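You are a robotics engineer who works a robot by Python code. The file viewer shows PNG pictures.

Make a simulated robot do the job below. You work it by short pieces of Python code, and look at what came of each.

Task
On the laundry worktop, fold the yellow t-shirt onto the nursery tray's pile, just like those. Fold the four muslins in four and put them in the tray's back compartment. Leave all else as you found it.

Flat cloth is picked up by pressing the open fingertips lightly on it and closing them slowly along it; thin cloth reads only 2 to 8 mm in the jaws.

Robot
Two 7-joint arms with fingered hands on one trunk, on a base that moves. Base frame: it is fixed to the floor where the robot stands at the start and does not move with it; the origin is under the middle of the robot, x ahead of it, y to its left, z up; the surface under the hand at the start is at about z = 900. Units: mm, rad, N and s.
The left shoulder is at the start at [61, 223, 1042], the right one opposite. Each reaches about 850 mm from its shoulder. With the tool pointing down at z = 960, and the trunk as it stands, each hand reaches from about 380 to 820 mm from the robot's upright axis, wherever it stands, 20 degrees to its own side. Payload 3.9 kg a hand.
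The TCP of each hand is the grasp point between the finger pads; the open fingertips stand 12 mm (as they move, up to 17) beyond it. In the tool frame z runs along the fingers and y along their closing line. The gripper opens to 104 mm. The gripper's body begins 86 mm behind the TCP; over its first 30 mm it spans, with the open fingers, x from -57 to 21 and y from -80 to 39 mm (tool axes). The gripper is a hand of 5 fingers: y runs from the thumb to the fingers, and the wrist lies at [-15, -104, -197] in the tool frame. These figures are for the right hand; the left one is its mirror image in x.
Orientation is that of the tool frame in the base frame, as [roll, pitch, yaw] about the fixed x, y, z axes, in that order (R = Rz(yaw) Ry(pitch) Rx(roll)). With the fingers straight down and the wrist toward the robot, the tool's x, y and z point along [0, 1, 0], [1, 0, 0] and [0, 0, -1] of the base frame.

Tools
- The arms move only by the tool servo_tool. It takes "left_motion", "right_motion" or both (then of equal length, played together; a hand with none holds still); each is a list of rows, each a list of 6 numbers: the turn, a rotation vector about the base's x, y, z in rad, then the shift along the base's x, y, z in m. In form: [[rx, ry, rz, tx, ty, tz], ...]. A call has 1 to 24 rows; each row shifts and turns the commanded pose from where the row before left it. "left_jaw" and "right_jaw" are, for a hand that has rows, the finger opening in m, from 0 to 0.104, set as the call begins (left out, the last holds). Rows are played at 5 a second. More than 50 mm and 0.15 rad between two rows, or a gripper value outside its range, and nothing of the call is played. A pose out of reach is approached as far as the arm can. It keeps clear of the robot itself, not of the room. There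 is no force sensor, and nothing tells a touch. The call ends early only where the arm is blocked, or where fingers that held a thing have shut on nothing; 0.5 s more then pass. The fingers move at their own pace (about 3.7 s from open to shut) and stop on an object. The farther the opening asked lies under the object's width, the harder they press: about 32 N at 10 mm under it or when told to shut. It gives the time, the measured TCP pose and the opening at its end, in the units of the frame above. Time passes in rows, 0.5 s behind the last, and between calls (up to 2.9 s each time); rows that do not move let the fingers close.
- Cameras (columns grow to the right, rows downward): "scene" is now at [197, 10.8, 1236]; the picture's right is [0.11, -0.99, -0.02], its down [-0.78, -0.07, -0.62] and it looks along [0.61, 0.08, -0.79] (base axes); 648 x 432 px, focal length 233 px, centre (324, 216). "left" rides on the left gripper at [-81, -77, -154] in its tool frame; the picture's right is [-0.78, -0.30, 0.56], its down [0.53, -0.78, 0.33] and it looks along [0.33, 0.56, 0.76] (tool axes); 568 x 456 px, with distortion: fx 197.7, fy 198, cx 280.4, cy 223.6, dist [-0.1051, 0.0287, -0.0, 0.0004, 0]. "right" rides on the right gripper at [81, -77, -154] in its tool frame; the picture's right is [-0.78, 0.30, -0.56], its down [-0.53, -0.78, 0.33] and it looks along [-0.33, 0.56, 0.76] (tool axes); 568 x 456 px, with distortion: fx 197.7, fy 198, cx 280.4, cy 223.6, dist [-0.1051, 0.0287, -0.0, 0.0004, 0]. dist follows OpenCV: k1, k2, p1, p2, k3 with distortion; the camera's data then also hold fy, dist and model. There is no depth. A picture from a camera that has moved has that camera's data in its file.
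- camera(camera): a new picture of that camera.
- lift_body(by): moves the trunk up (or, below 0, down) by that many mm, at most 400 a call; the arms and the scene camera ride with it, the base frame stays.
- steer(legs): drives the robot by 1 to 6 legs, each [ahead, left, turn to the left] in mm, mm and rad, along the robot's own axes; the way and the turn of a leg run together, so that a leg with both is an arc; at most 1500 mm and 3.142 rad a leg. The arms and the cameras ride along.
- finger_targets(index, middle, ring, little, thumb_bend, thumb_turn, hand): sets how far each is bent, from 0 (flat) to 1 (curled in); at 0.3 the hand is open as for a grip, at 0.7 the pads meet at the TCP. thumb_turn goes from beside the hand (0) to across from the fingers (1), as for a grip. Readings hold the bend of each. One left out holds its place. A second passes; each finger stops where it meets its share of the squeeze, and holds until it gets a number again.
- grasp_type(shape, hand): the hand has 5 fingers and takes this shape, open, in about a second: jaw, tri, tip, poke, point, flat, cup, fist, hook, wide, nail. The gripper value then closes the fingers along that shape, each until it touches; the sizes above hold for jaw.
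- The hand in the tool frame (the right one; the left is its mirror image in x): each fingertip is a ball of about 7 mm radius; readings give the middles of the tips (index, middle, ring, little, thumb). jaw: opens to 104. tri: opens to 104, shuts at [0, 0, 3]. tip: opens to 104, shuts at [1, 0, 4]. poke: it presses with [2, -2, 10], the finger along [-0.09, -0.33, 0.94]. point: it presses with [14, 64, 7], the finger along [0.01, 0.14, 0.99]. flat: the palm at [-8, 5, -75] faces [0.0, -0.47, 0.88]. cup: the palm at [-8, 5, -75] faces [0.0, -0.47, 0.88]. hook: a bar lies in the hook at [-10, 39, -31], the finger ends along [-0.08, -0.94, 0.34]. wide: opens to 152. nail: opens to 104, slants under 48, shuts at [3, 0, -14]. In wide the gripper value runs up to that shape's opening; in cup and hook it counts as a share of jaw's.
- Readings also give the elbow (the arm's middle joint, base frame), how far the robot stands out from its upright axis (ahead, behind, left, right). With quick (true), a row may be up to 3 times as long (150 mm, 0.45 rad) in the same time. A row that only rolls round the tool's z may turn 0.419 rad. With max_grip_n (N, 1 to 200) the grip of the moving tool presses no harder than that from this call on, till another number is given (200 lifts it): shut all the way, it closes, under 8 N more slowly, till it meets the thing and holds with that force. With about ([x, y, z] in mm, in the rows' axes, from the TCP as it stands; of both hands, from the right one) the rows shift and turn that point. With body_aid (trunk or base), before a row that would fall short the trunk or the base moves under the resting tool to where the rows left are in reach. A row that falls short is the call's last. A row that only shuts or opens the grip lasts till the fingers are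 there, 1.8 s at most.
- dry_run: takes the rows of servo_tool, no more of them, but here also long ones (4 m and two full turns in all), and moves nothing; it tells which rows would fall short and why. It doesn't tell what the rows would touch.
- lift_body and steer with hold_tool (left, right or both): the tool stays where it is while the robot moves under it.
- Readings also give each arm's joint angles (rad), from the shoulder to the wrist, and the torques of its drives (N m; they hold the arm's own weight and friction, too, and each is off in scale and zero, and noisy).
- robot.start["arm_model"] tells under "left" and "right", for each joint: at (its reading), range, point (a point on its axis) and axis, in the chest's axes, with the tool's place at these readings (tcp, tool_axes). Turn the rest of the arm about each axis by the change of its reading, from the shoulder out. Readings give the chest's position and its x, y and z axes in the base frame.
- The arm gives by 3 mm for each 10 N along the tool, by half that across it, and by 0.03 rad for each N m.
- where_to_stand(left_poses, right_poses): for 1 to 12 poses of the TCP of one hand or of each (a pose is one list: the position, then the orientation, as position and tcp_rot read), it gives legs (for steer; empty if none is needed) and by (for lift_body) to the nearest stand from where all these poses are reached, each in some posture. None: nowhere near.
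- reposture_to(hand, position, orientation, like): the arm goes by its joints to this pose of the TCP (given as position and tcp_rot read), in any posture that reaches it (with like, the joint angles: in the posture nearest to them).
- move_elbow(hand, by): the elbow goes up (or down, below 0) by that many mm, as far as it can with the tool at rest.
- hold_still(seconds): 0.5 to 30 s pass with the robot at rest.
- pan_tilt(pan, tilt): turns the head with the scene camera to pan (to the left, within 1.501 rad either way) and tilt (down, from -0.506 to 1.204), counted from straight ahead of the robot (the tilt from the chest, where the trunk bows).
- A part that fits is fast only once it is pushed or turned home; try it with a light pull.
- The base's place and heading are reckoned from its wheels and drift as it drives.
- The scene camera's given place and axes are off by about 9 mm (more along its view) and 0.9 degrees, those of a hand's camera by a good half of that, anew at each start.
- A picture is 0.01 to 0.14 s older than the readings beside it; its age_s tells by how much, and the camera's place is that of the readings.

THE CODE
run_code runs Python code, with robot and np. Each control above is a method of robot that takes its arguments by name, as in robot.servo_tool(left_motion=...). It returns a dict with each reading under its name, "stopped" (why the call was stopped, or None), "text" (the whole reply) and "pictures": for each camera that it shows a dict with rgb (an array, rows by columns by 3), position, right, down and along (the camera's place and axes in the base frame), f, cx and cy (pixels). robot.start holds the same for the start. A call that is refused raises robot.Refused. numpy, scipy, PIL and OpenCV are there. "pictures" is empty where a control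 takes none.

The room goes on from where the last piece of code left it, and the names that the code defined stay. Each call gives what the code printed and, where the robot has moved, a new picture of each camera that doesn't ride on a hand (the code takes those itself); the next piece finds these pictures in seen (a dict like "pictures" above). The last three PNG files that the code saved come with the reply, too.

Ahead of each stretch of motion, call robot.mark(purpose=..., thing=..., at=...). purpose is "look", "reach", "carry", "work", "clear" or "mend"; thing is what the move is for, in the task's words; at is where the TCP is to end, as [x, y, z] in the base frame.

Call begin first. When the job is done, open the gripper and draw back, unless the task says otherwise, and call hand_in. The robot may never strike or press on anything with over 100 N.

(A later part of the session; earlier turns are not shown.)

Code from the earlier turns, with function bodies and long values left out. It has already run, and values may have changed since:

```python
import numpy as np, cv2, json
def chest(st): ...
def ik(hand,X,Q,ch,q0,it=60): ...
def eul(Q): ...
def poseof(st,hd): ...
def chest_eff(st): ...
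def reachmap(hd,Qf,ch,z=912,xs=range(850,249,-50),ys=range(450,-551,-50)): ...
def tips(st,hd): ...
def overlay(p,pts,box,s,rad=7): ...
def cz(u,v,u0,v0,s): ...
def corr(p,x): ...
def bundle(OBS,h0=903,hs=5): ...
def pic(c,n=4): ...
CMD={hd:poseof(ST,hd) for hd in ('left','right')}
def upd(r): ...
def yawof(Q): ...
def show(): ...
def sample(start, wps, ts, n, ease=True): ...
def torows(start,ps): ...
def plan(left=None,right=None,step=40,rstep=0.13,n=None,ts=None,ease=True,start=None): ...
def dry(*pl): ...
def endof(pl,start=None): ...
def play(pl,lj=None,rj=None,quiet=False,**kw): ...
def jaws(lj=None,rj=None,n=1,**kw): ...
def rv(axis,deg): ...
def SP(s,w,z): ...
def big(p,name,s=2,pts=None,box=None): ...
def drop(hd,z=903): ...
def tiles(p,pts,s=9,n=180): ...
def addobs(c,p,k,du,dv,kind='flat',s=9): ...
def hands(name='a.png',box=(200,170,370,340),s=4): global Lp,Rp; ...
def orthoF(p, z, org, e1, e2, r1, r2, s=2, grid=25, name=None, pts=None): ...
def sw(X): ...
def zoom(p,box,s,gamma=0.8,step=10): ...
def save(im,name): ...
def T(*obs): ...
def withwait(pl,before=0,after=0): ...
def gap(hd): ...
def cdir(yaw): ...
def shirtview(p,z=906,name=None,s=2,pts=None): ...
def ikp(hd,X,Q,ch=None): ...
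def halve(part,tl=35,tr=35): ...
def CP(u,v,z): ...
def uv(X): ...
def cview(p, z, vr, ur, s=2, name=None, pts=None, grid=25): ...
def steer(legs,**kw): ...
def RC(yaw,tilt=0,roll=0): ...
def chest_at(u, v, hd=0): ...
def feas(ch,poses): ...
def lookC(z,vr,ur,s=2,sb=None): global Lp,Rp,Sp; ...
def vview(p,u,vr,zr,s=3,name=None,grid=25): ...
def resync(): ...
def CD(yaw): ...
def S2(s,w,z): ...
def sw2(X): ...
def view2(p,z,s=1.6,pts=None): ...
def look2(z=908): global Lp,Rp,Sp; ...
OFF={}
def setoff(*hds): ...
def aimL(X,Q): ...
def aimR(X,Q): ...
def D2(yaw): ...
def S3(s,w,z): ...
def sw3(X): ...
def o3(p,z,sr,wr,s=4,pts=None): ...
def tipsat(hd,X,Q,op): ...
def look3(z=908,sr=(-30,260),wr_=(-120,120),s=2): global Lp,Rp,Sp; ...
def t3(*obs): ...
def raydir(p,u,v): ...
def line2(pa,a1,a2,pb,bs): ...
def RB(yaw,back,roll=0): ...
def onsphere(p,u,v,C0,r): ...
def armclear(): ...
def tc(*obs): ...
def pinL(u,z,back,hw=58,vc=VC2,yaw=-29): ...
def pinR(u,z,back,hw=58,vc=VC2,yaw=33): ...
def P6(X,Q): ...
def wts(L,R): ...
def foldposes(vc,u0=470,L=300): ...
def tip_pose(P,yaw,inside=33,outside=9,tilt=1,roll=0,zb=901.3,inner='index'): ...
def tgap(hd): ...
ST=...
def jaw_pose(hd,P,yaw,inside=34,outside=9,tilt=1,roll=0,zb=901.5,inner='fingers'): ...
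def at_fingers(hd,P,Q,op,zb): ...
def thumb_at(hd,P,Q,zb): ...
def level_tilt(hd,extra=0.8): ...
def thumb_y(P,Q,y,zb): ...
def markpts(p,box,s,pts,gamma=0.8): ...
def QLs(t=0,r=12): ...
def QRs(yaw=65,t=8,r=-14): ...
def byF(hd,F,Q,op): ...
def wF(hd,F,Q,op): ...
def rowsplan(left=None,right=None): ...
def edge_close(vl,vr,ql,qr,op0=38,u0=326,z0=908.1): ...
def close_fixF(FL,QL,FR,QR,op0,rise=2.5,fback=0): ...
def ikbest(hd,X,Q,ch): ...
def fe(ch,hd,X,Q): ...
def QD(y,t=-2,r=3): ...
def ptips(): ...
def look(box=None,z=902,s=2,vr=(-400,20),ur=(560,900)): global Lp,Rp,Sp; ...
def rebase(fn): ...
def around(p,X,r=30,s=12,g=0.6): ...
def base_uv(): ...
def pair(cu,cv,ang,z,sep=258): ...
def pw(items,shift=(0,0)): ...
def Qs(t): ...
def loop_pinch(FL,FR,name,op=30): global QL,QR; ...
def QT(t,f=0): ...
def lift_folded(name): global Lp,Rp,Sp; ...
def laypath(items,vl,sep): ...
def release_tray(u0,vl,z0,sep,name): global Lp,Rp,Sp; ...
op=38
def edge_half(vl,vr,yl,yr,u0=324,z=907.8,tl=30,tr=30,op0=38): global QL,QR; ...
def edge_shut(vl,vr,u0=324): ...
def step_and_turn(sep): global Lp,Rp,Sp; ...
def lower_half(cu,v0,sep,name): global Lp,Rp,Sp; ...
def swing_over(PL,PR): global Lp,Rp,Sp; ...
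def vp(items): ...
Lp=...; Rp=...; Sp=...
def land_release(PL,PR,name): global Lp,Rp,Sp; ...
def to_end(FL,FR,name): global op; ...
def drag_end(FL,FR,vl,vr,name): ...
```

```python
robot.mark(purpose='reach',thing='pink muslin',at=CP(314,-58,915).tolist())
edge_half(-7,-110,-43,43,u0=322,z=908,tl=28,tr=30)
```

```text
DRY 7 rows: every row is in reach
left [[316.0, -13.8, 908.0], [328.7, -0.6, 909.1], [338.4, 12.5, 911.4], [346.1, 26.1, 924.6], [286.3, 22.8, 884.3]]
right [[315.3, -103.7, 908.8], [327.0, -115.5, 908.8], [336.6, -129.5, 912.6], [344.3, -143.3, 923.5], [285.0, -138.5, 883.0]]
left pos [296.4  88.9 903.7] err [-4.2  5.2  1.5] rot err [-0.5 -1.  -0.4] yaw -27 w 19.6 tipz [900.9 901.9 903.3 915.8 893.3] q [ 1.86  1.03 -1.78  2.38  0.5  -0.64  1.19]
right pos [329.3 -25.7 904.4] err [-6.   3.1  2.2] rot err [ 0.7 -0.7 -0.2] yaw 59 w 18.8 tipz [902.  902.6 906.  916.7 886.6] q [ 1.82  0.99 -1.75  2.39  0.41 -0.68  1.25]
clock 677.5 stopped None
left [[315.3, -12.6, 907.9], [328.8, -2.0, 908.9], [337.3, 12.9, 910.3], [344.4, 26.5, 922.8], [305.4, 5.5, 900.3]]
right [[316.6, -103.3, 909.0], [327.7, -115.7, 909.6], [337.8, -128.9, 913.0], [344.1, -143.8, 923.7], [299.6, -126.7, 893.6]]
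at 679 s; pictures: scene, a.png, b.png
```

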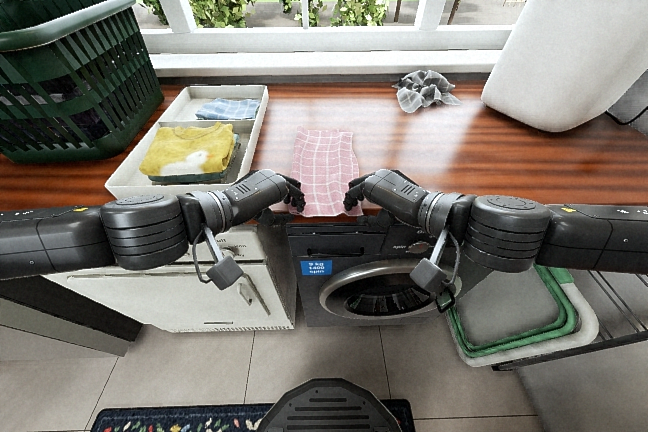

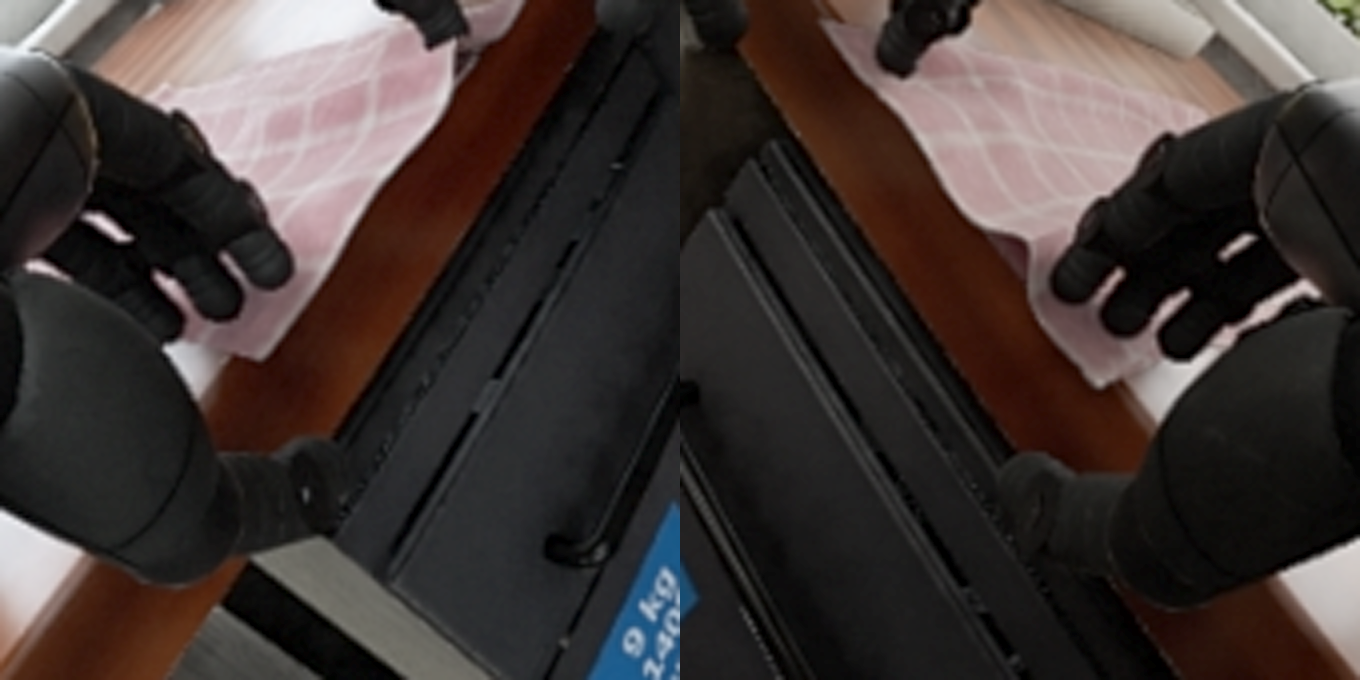

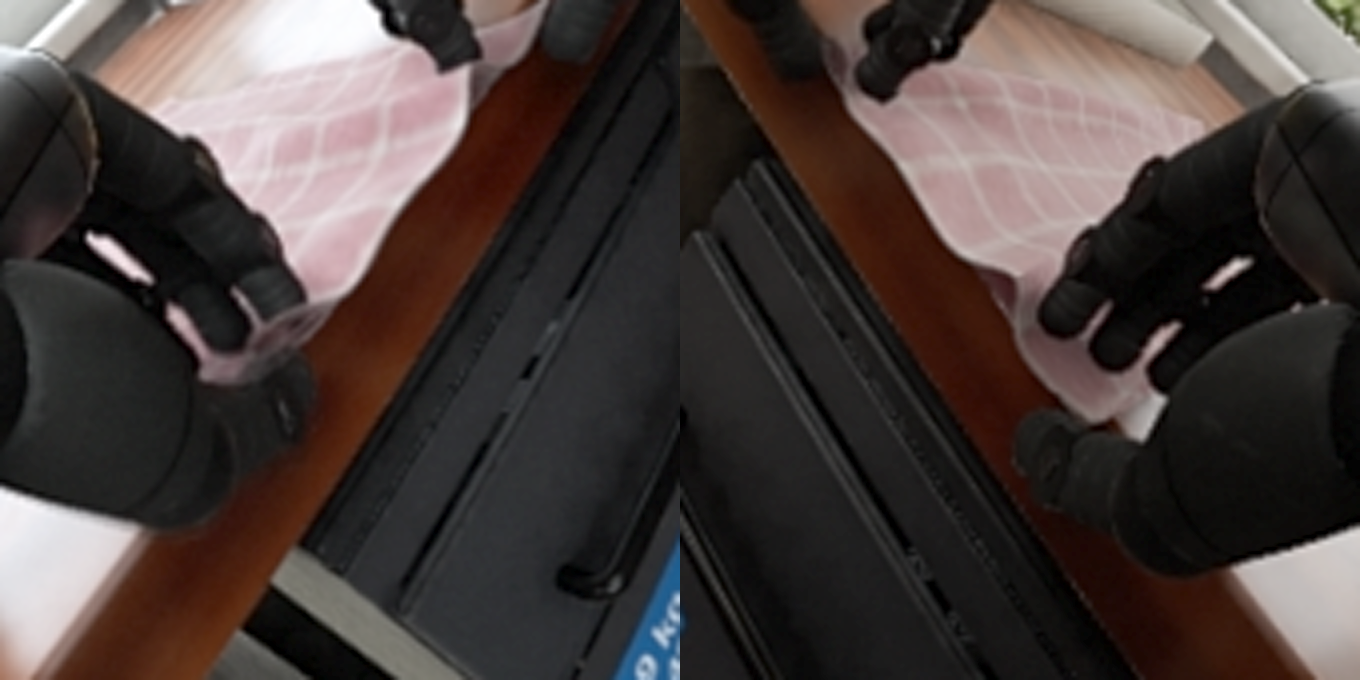

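```python
edge_shut(-7,-110,u0=322)
Sp=pic('scene');save(cview(Sp,904,(-230,90),(270,660),s=2),'a.png');print(uv(poseof(ST,'left')[0]),uv(poseof(ST,'right')[0]))
```

```text
left pos [300.3  86.  910.6] err [-4.2  5.4  0.3] rot err [-0.5 -0.9 -0.4] yaw -27 w 8.0 tipz [904.4 906.8 906.2 919.2 900.4] q [ 1.9   1.01 -1.78  2.37  0.54 -0.65  1.18]
right pos [330.9 -20.8 912.9] err [-5.9  3.4  2.3] rot err [ 0.7 -0.7 -0.2] yaw 59 w 0.0 tipz [903.4 903.3 904.7 917.2 897. ] q [ 1.87  0.97 -1.77  2.38  0.44 -0.69  1.26]
clock 680.1 stopped None
left [[315.7, -13.7, 911.4], [328.6, -3.1, 913.8], [335.3, 11.9, 913.2], [343.6, 27.3, 926.2], [309.6, -1.0, 907.4]]
right [[311.2, -104.1, 910.4], [323.1, -118.2, 910.3], [330.9, -134.4, 911.7], [337.5, -148.6, 924.2], [305.4, -118.9, 904.0]]
[13.4 16.4] [15.5 14.8]
[312.  -3. 911.] [ 311. -114.  913.]
at 680 s; pictures: scene, c.png, a.png
```

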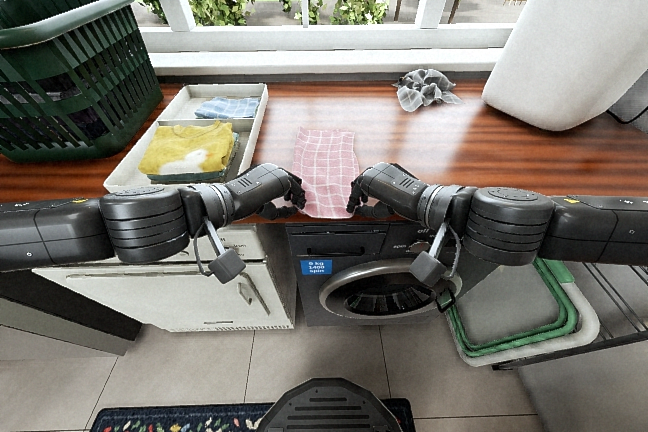

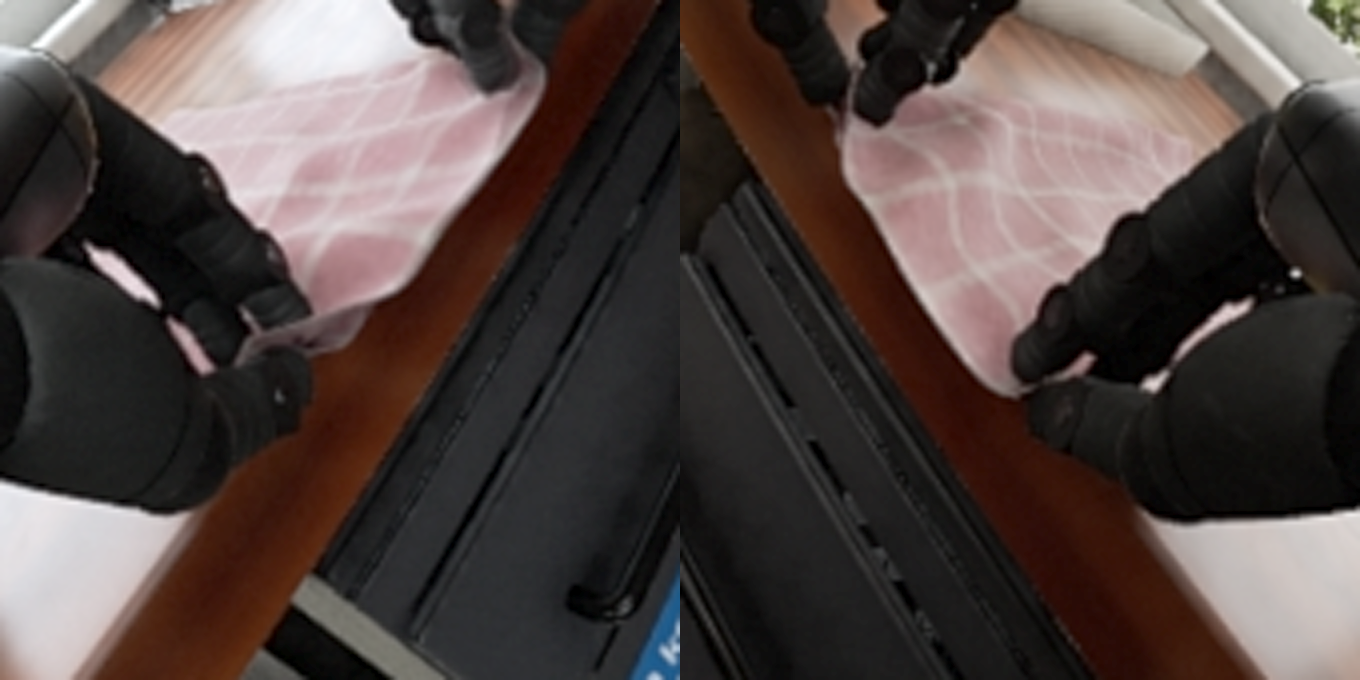

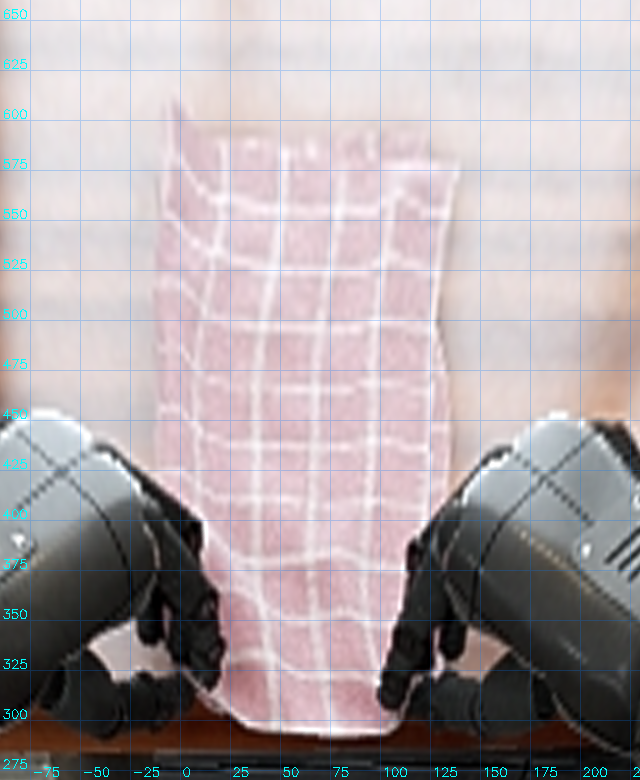

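```python
def arc2(vl,vr,dvt,name,du=0):
    global Sp,Lp,Rp
    L=[];R=[]
    for u,z,y,t,r,f in [(318,938,42,26,1,0),(338,972,38,20,3,.2),(385,1008,33,12,7,.5),(445,1020,28,5,10,.8),(503,998,24,-2,13,1),(543,962,22,-6,14,1)]:
        L.append(aimL(CP(u+du*f,vl+dvt*f,z),RC(-y,t,-r)));R.append(aimR(CP(u+du*f,vr+dvt*f,z),RC(y,t,r)))
    pl=plan(left=L,right=R,step=26)
    if dry(pl):
        robot.mark(purpose='work',thing=name,at=CP(568,(vl+vr)/2+dvt,924).tolist())
        play(pl);setoff();print(gap('left'),gap('right'))
        Sp=pic('scene');Lp=pic('left');Rp=pic('right')
        save(np.hstack([zoom(Lp,(200,130,480,380),3,step=20),zoom(Rp,(90,130,370,380),3,step=20)]),'b.png')
        save(np.hstack([cview(p,904,(-200,60),(390,660),s=2.1) for p in (Sp,Lp,Rp)]),'c.png')
arc2(-3,-114,-5,'pink muslin')
```

```text
DRY 14 rows: every row is in reach
left pos [523.1 146.3 961.1] err [-4.6  5.5  1. ] rot err [-0.3 -1.1 -0.1] yaw -7 w 2.4 tipz [950.8 946.9 947.2 955.4 952.9] q [ 2.02  0.3  -1.73  0.88  1.93 -1.07  0.24]
right pos [553.8  40.2 962. ] err [-5.9  2.9  1.4] rot err [ 0.6 -1.2 -0.4] yaw 39 w 0.0 tipz [952.2 947.2 946.9 956.  952.7] q [ 2.01  0.29 -1.71  0.89  1.9  -1.07  0.26]
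clock 684.6 stopped None
OFF {'left': array([ 4.6, -5.5, -1. ]), 'right': array([ 5.9, -2.9, -1.4])}
[12.3 12.8] [8.2 6.8]
at 685 s; pictures: scene, b.png, c.png
```

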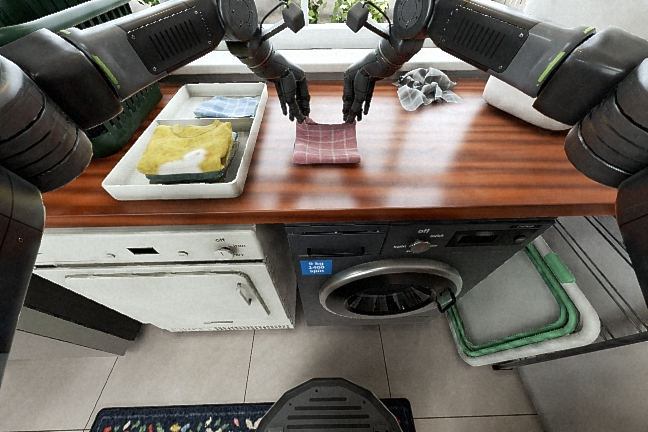

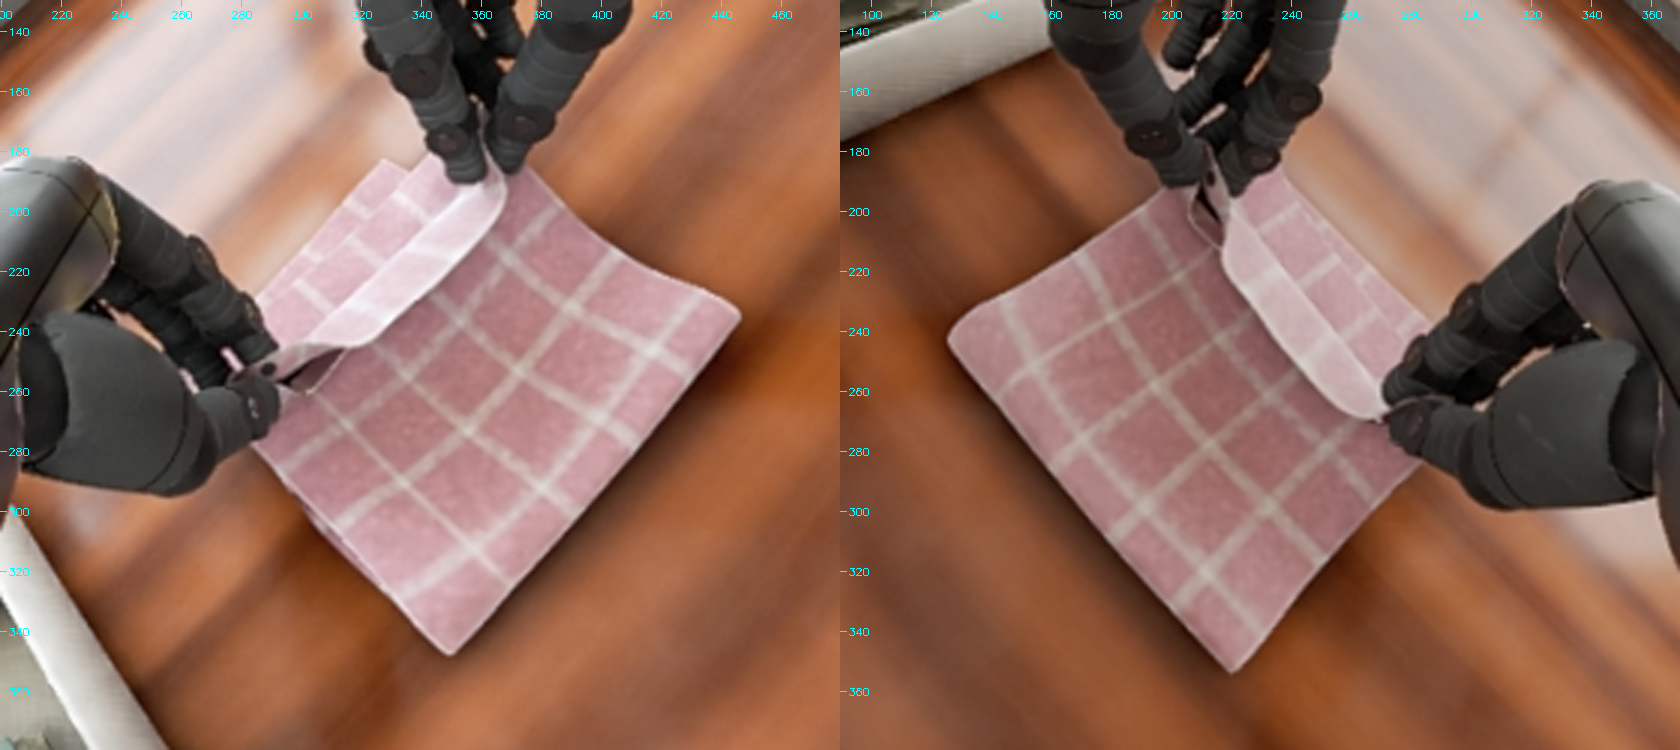

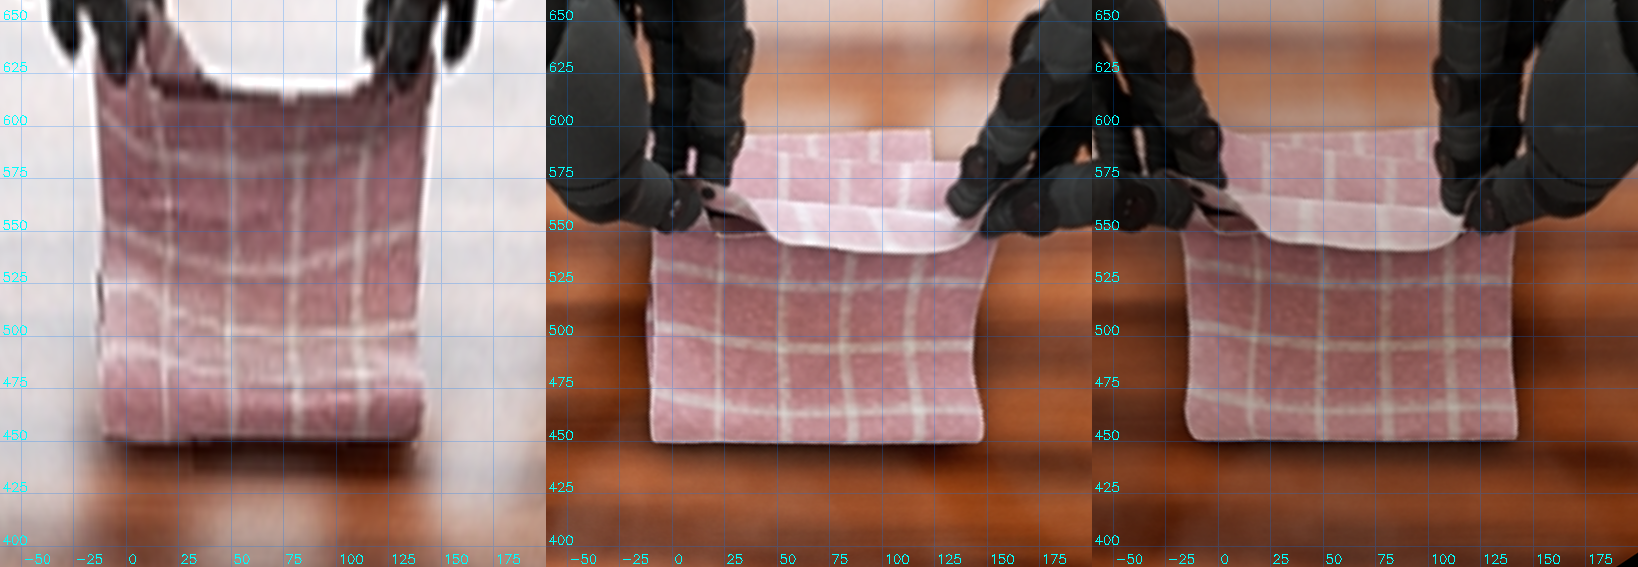

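```python
print(ST.keys() if hasattr(ST,'keys') else ST)
print(CMD, OFF)
hands('h.png')
```

```text
dict_keys(['stopped', 'text', 'clock', 'left_position', 'left_tcp_rot', 'left_grip_width', 'left_shape', 'left_bend', 'left_fingertips', 'left_joint angles', 'left_joint torques', 'left_elbow', 'right_position', 'right_tcp_rot', 'right_grip_width', 'right_shape', 'right_bend', 'right_fingertips', 'right_joint angles', 'right_joint torques', 'right_elbow', 'trunk travel left (down, up)', 'robot x, y, heading', 'stands out', 'chest position', 'chest axes', 'head pan, tilt', 'pictures', "left joints allow a turn about the tool's z of", "right joints allow a turn about the tool's z of", 'stopped in row 4 (left hand)', 'stopped in row 9 (left hand)', 'stopped in leg 1'])
{'left': (array([527.7138029 , 140.82981953, 960.08249335]), array([[ 0.09299872,  0.98751959, -0.1271074 ],
       [ 0.96582868, -0.120492  , -0.22947035],
       [-0.2419219 , -0.10142352, -0.96498034]])), 'right': (array([559.7031642 ,  37.30833158, 960.64558097]), array([[-0.60402329,  0.76257897, -0.23157975],
       [ 0.75936135,  0.63889482,  0.12322238],
       [ 0.2419219 , -0.10142352, -0.96498034]]))} {'left': array([ 4.6138029 , -5.47018047, -1.01750665]), 'right': array([ 5.9031642 , -2.89166842, -1.35441903])}
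at 685 s; pictures: h.png
```

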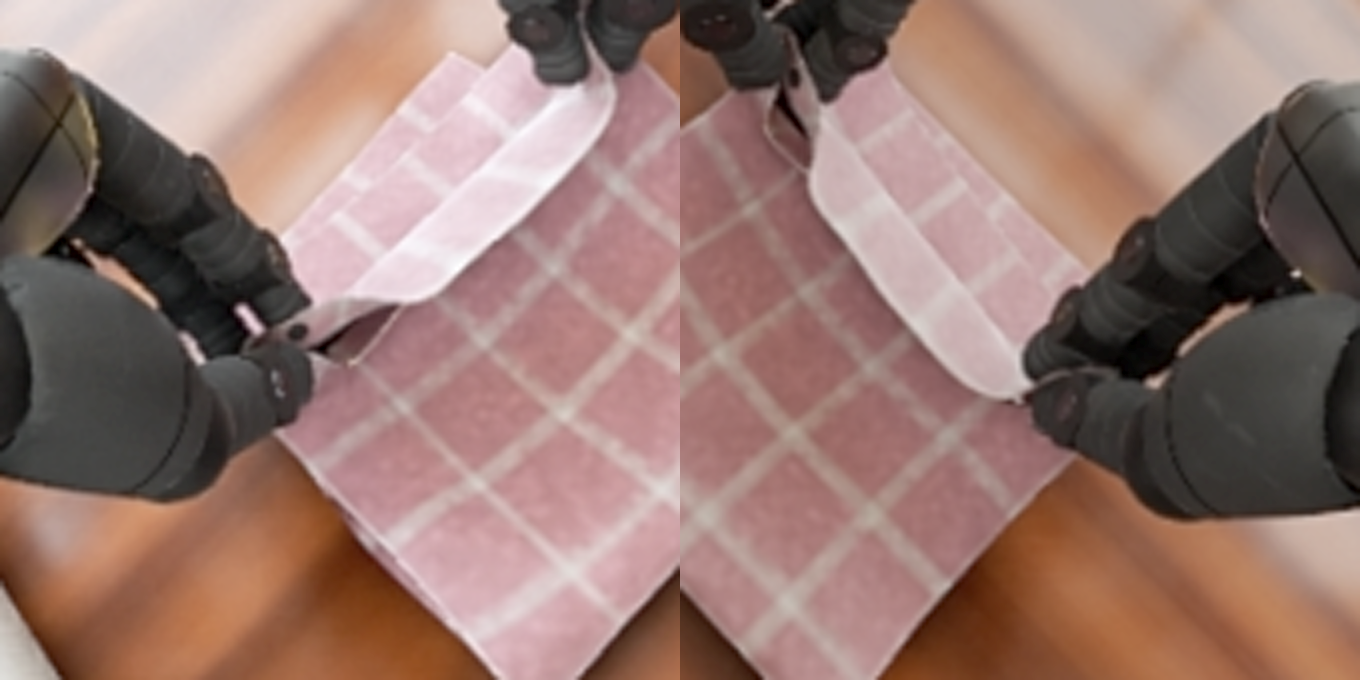

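```python
def Qs(t): return RC(-22,t,-14),RC(22,t,14)
robot.mark(purpose='work',thing='pink muslin',at=CP(572,-63,924).tolist())
a,b=Qs(-6)
pl=plan(left=[aimL(CP(561,-8,946),a),aimL(CP(571,-8,925),a)],right=[aimR(CP(561,-119,946),b),aimR(CP(571,-119,925),b)],step=16)
if dry(pl):
    play(pl);print(gap('left'),gap('right'))
    Sp=pic('scene');Lp=pic('left');Rp=pic('right')
    save(np.hstack([zoom(Lp,(200,130,480,380),3,step=20),zoom(Rp,(90,130,370,380),3,step=20)]),'b.png')
    save(np.hstack([cview(p,904,(-200,60),(390,660),s=2.1) for p in (Sp,Lp,Rp)]),'c.png')
```

```text
DRY 4 rows: every row is in reach
left pos [550.2 154.4 925.7] err [-4.2  5.4  1.7] rot err [-0.4 -1.1 -0.1] yaw -7 w 2.4 tipz [915.4 911.4 911.8 920.  917.5] q [ 1.92  0.2  -1.7   0.66  1.94 -1.07  0.1 ]
right pos [581.6  48.4 925.1] err [-5.6  3.2  1.5] rot err [ 0.7 -1.1 -0.4] yaw 40 w 0.0 tipz [915.3 910.3 910.  919.  915.8] q [ 1.92  0.19 -1.67  0.67  1.9  -1.06  0.12]
clock 686.0 stopped None
[12.3 12.8] [8.2 6.8]
at 686 s; pictures: scene, b.png, c.png
```

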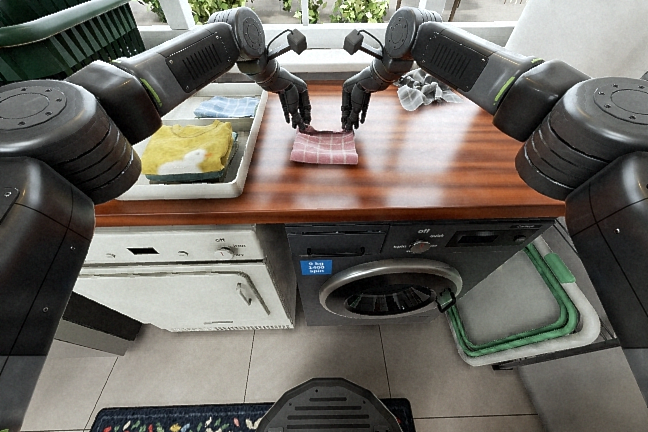

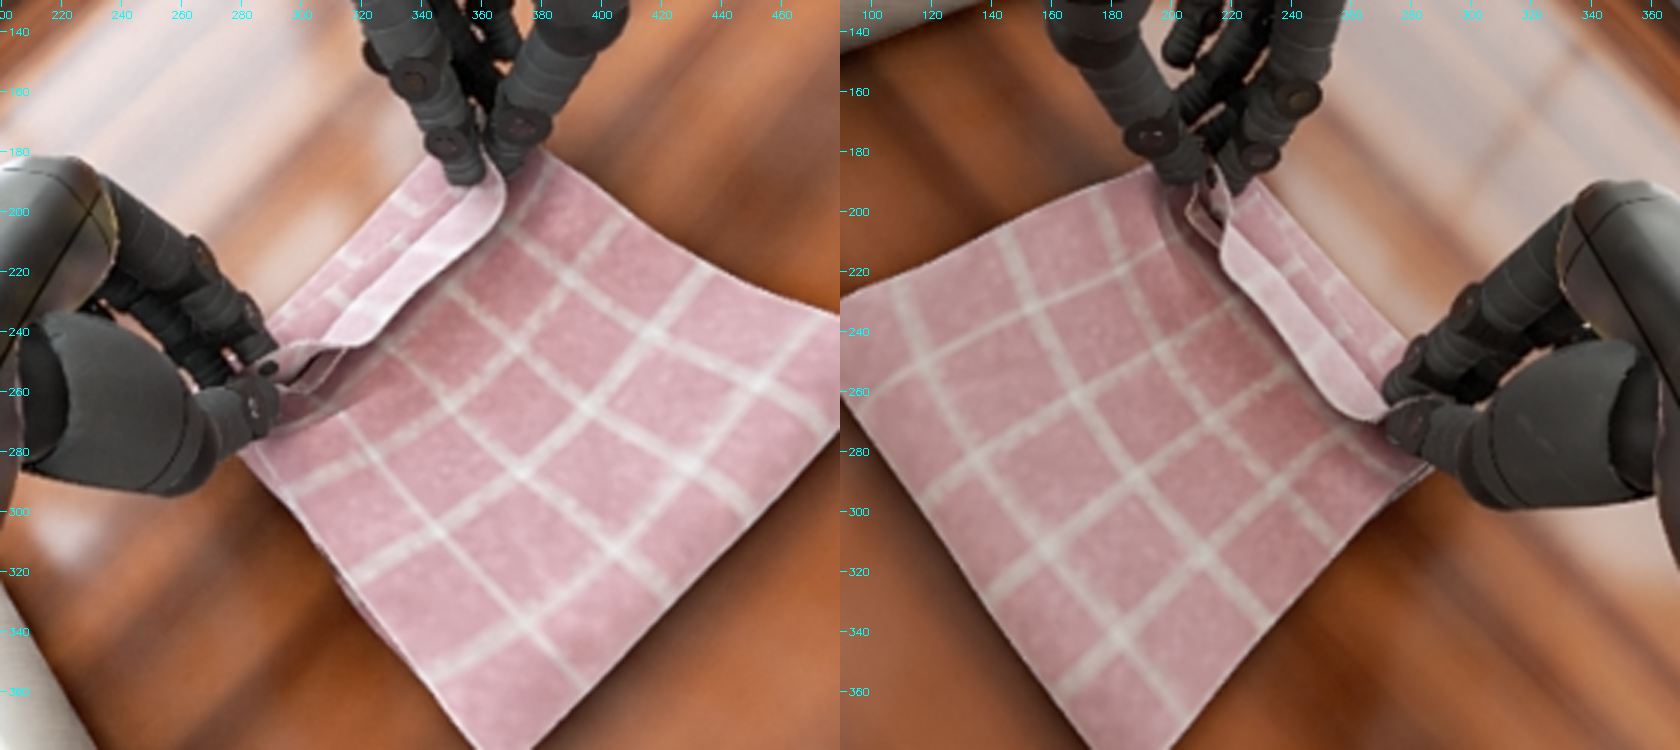

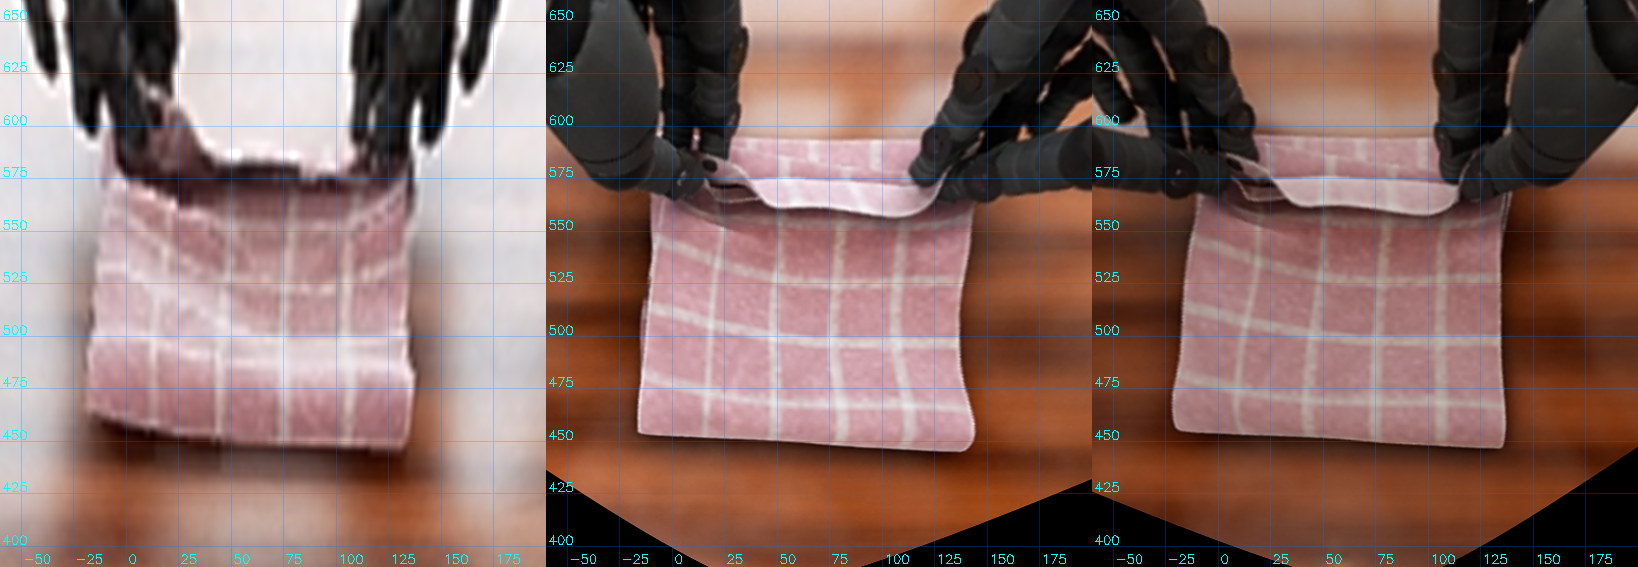

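```python
L=[];R=[]
for du,z,t in [(1,924,-6),(3,925,-5),(7,926,-3),(11,929,-1),(15,934,1),(17,946,4),(13,966,6),(-4,985,7)]:
    a,b=Qs(t);L.append(aimL(CP(571+du,-8,z),a));R.append(aimR(CP(571+du,-119,z),b))
pl=rowsplan(L,R)
if dry(pl):
    robot.mark(purpose='clear',thing='pink muslin',at=CP(567,-63,985).tolist())
    play(pl,lj=30,rj=30);print(gap('left'),gap('right'))
    Sp=pic('scene');Lp=pic('left');Rp=pic('right')
    save(np.hstack([zoom(Lp,(200,130,480,380),3,step=20),zoom(Rp,(90,130,370,380),3,step=20)]),'b.png')
    save(np.hstack([cview(p,908,(-200,60),(390,660),s=2.1) for p in (Sp,Lp,Rp)]),'c.png')
```

```text
DRY 8 rows: every row is in reach
left pos [545.5 153.9 985. ] err [-5.  6.  1.] rot err [ 0.2 -1.  -0.3] yaw -4 w 30.4 tipz [978.  974.9 975.  983.2 972.4] q [ 2.04  0.38 -1.76  1.03  1.82 -0.83  0.36]
right pos [577.2  46.  984. ] err [-6.2  2.   0.4] rot err [ 0.3 -1.1 -0.4] yaw 36 w 28.0 tipz [977.  973.7 973.  982.  970.8] q [ 2.04  0.37 -1.74  1.04  1.79 -0.83  0.38]
clock 688.2 stopped None
[44.4 44.4] [44.8 45.3]
at 688 s; pictures: scene, b.png, c.png
```

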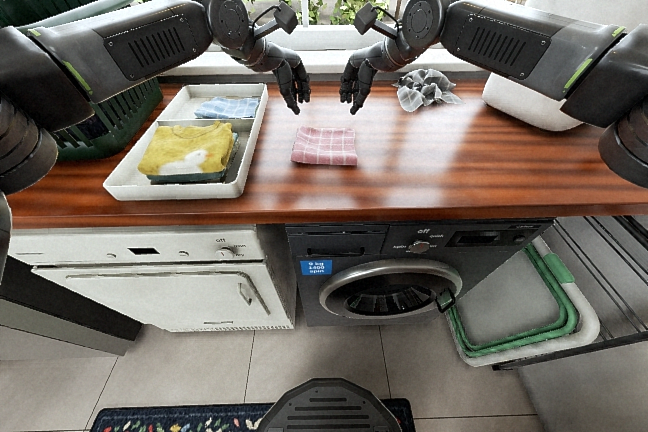

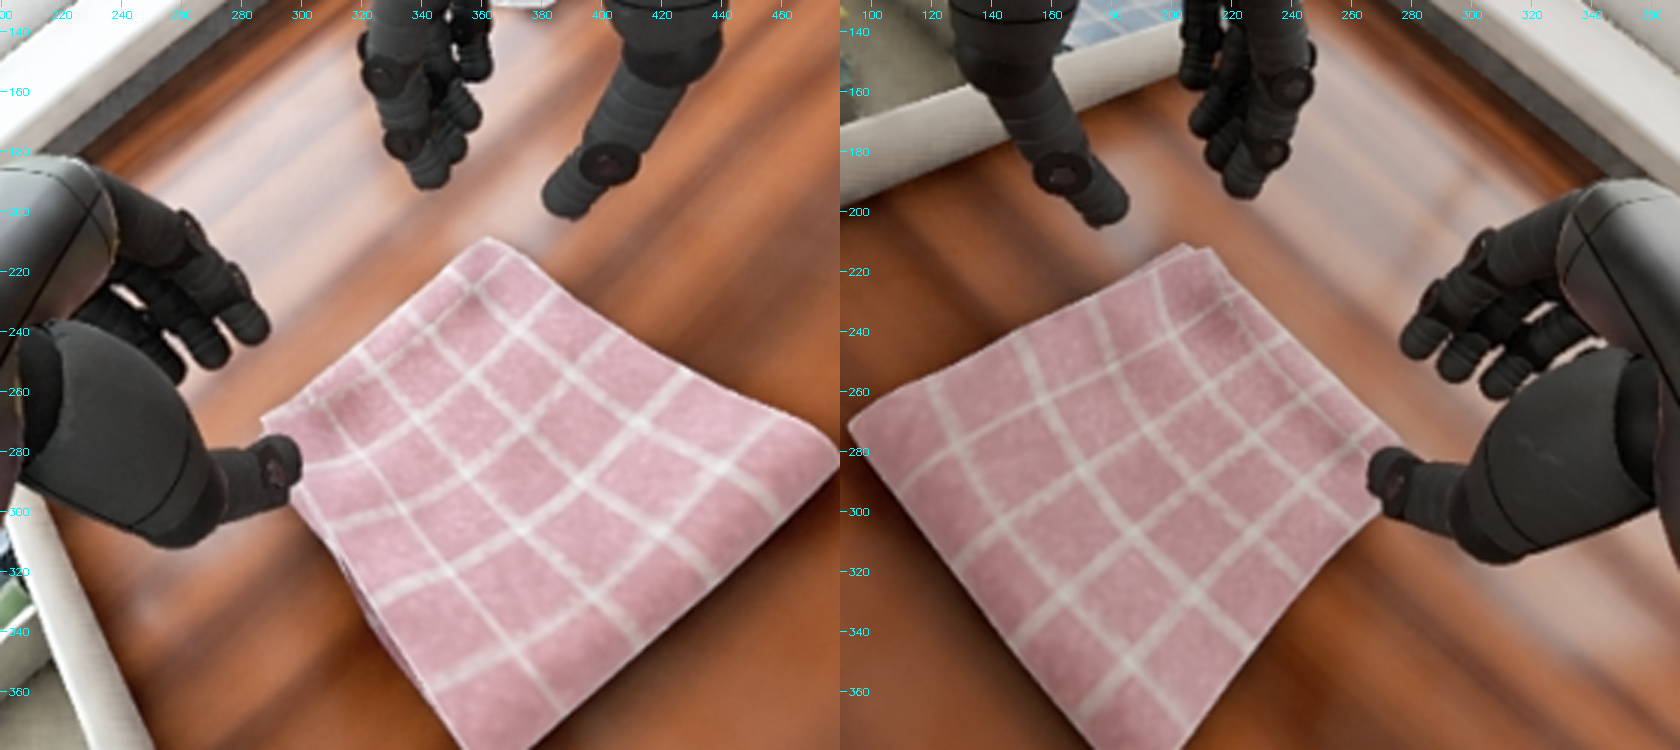

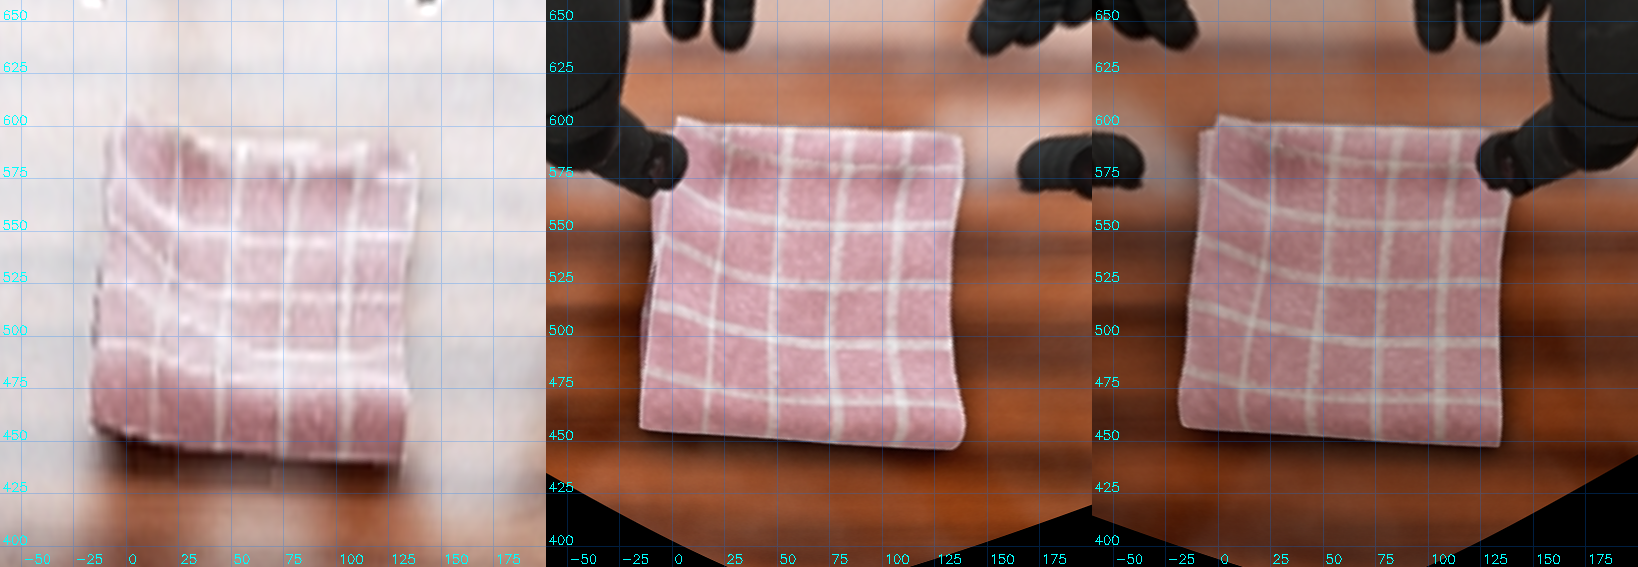

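```python
setoff()
loop_pinch((480,-4),(475,-104),'pink muslin')
```

```text
OFF {'left': array([ 5., -6., -1.]), 'right': array([ 6.2, -2. , -0.4])}
DRY 7 rows: every row is in reach
OFF {'left': array([ 5.5, -5.6, -1.2]), 'right': array([ 6.6, -2.4, -1. ])}
left [[476.5, -12.2, 912.4], [482.2, 4.1, 912.8], [489.0, 19.0, 916.2], [493.9, 32.9, 927.7], [436.7, 8.5, 910.2]]
right [[470.7, -97.1, 913.2], [480.3, -111.2, 912.2], [489.9, -125.5, 913.9], [498.6, -138.6, 925.1], [435.7, -125.3, 909.8]]
left pos [451.1 129.4 917.6] err [-5.6  5.4  1.9] rot err [-0.1 -1.  -0.5] yaw -3 w 0.0 tipz [906.9 906.  909.7 921.8 906.2] q [ 2.2   0.49 -2.02  1.62  1.38 -0.8   0.97]
right pos [475.8  30.7 917.3] err [-6.6  2.9  1.5] rot err [ 0.8 -1.  -0.4] yaw 49 w 0.0 tipz [906.7 904.4 906.9 917.8 905.5] q [ 2.09  0.52 -1.88  1.55  1.59 -0.74  0.56]
clock 693.5 stopped None
[10.5 13.3] [13.6 14.5]
at 694 s; pictures: scene, a.png, b.png
```

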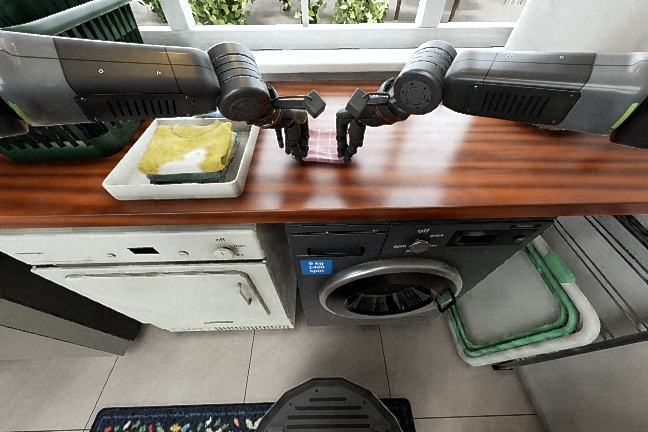

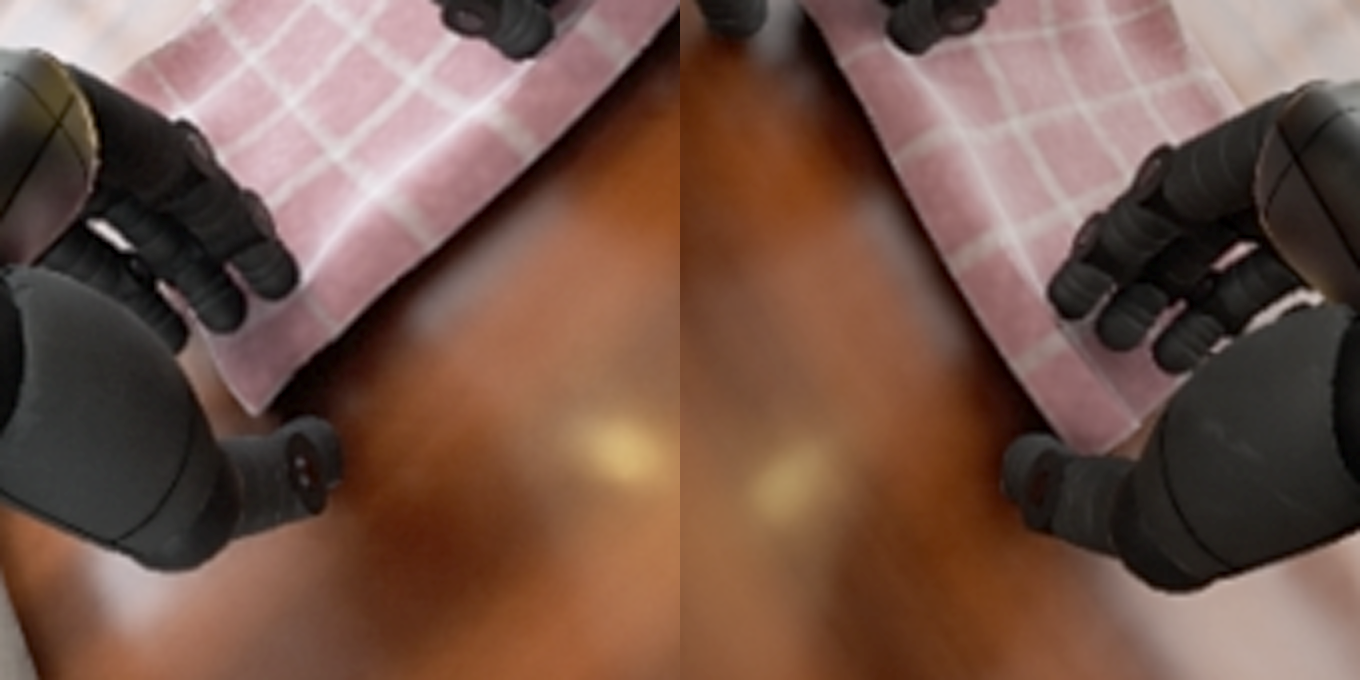

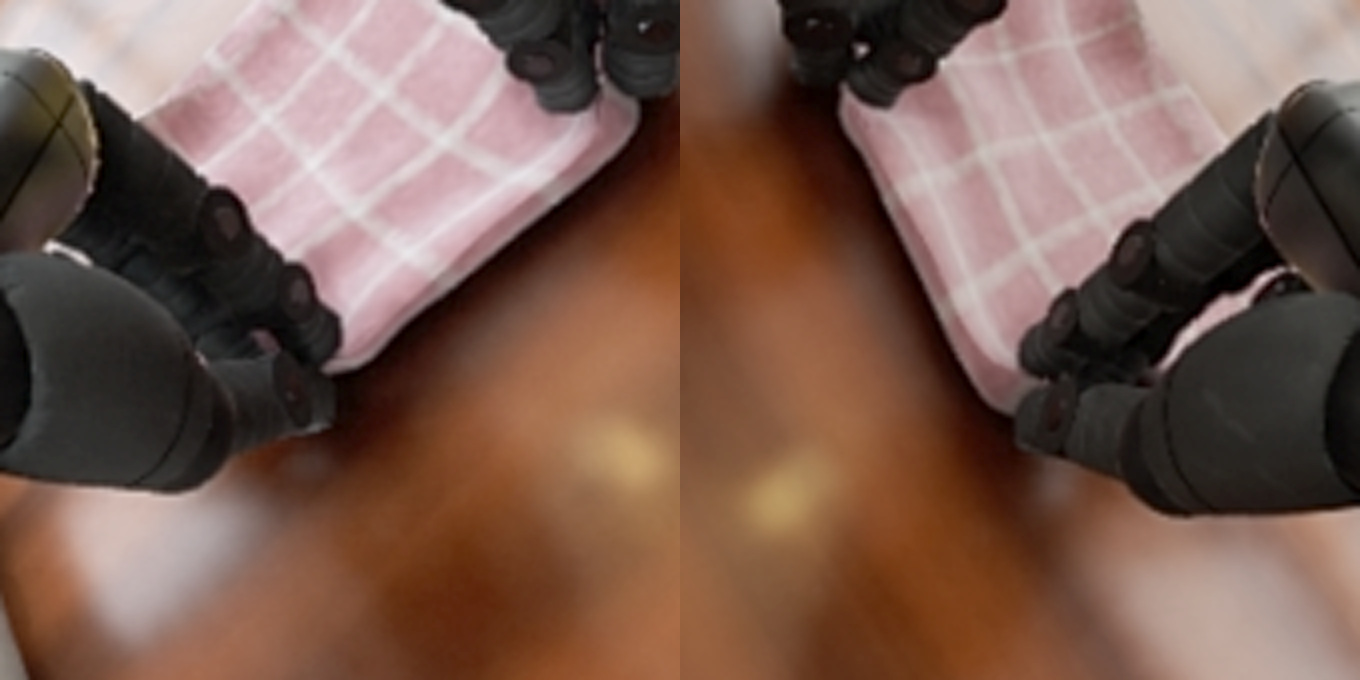

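```python
lift_folded('pink muslin')
```

```text
[469.  -4. 918.] [ 465. -106.  917.]
DRY 12 rows: every row is in reach
left pos [ 539.6  182.4 1124.5] err [-5.2  5.3  1.7] rot err [ 0.5 -0.7 -0.5] yaw 12 w 0.0 tipz [1116.1 1115.1 1117.3 1129.2 1110.4] q [ 2.39  0.39 -1.96  1.34  1.17 -0.87  1.14]
right pos [ 566.    82.1 1124.2] err [-5.6  2.6  1.2] rot err [ 0.7 -0.6 -0.4] yaw 53 w 0.0 tipz [1116.4 1113.2 1111.8 1121.  1109.2] q [ 2.06  0.38 -1.48  1.01  1.91 -0.73 -0.02]
clock 696.5 stopped None
OFF {'left': array([ 5.2, -5.3, -1.7]), 'right': array([ 5.6, -2.6, -1.2])}
[11.6 11.4] [13.6 14.5] (array([ 383.,   51., 1244.]), array([ 165.,  266., 1220.]), 346)
at 698 s; pictures: scene, b.png
```

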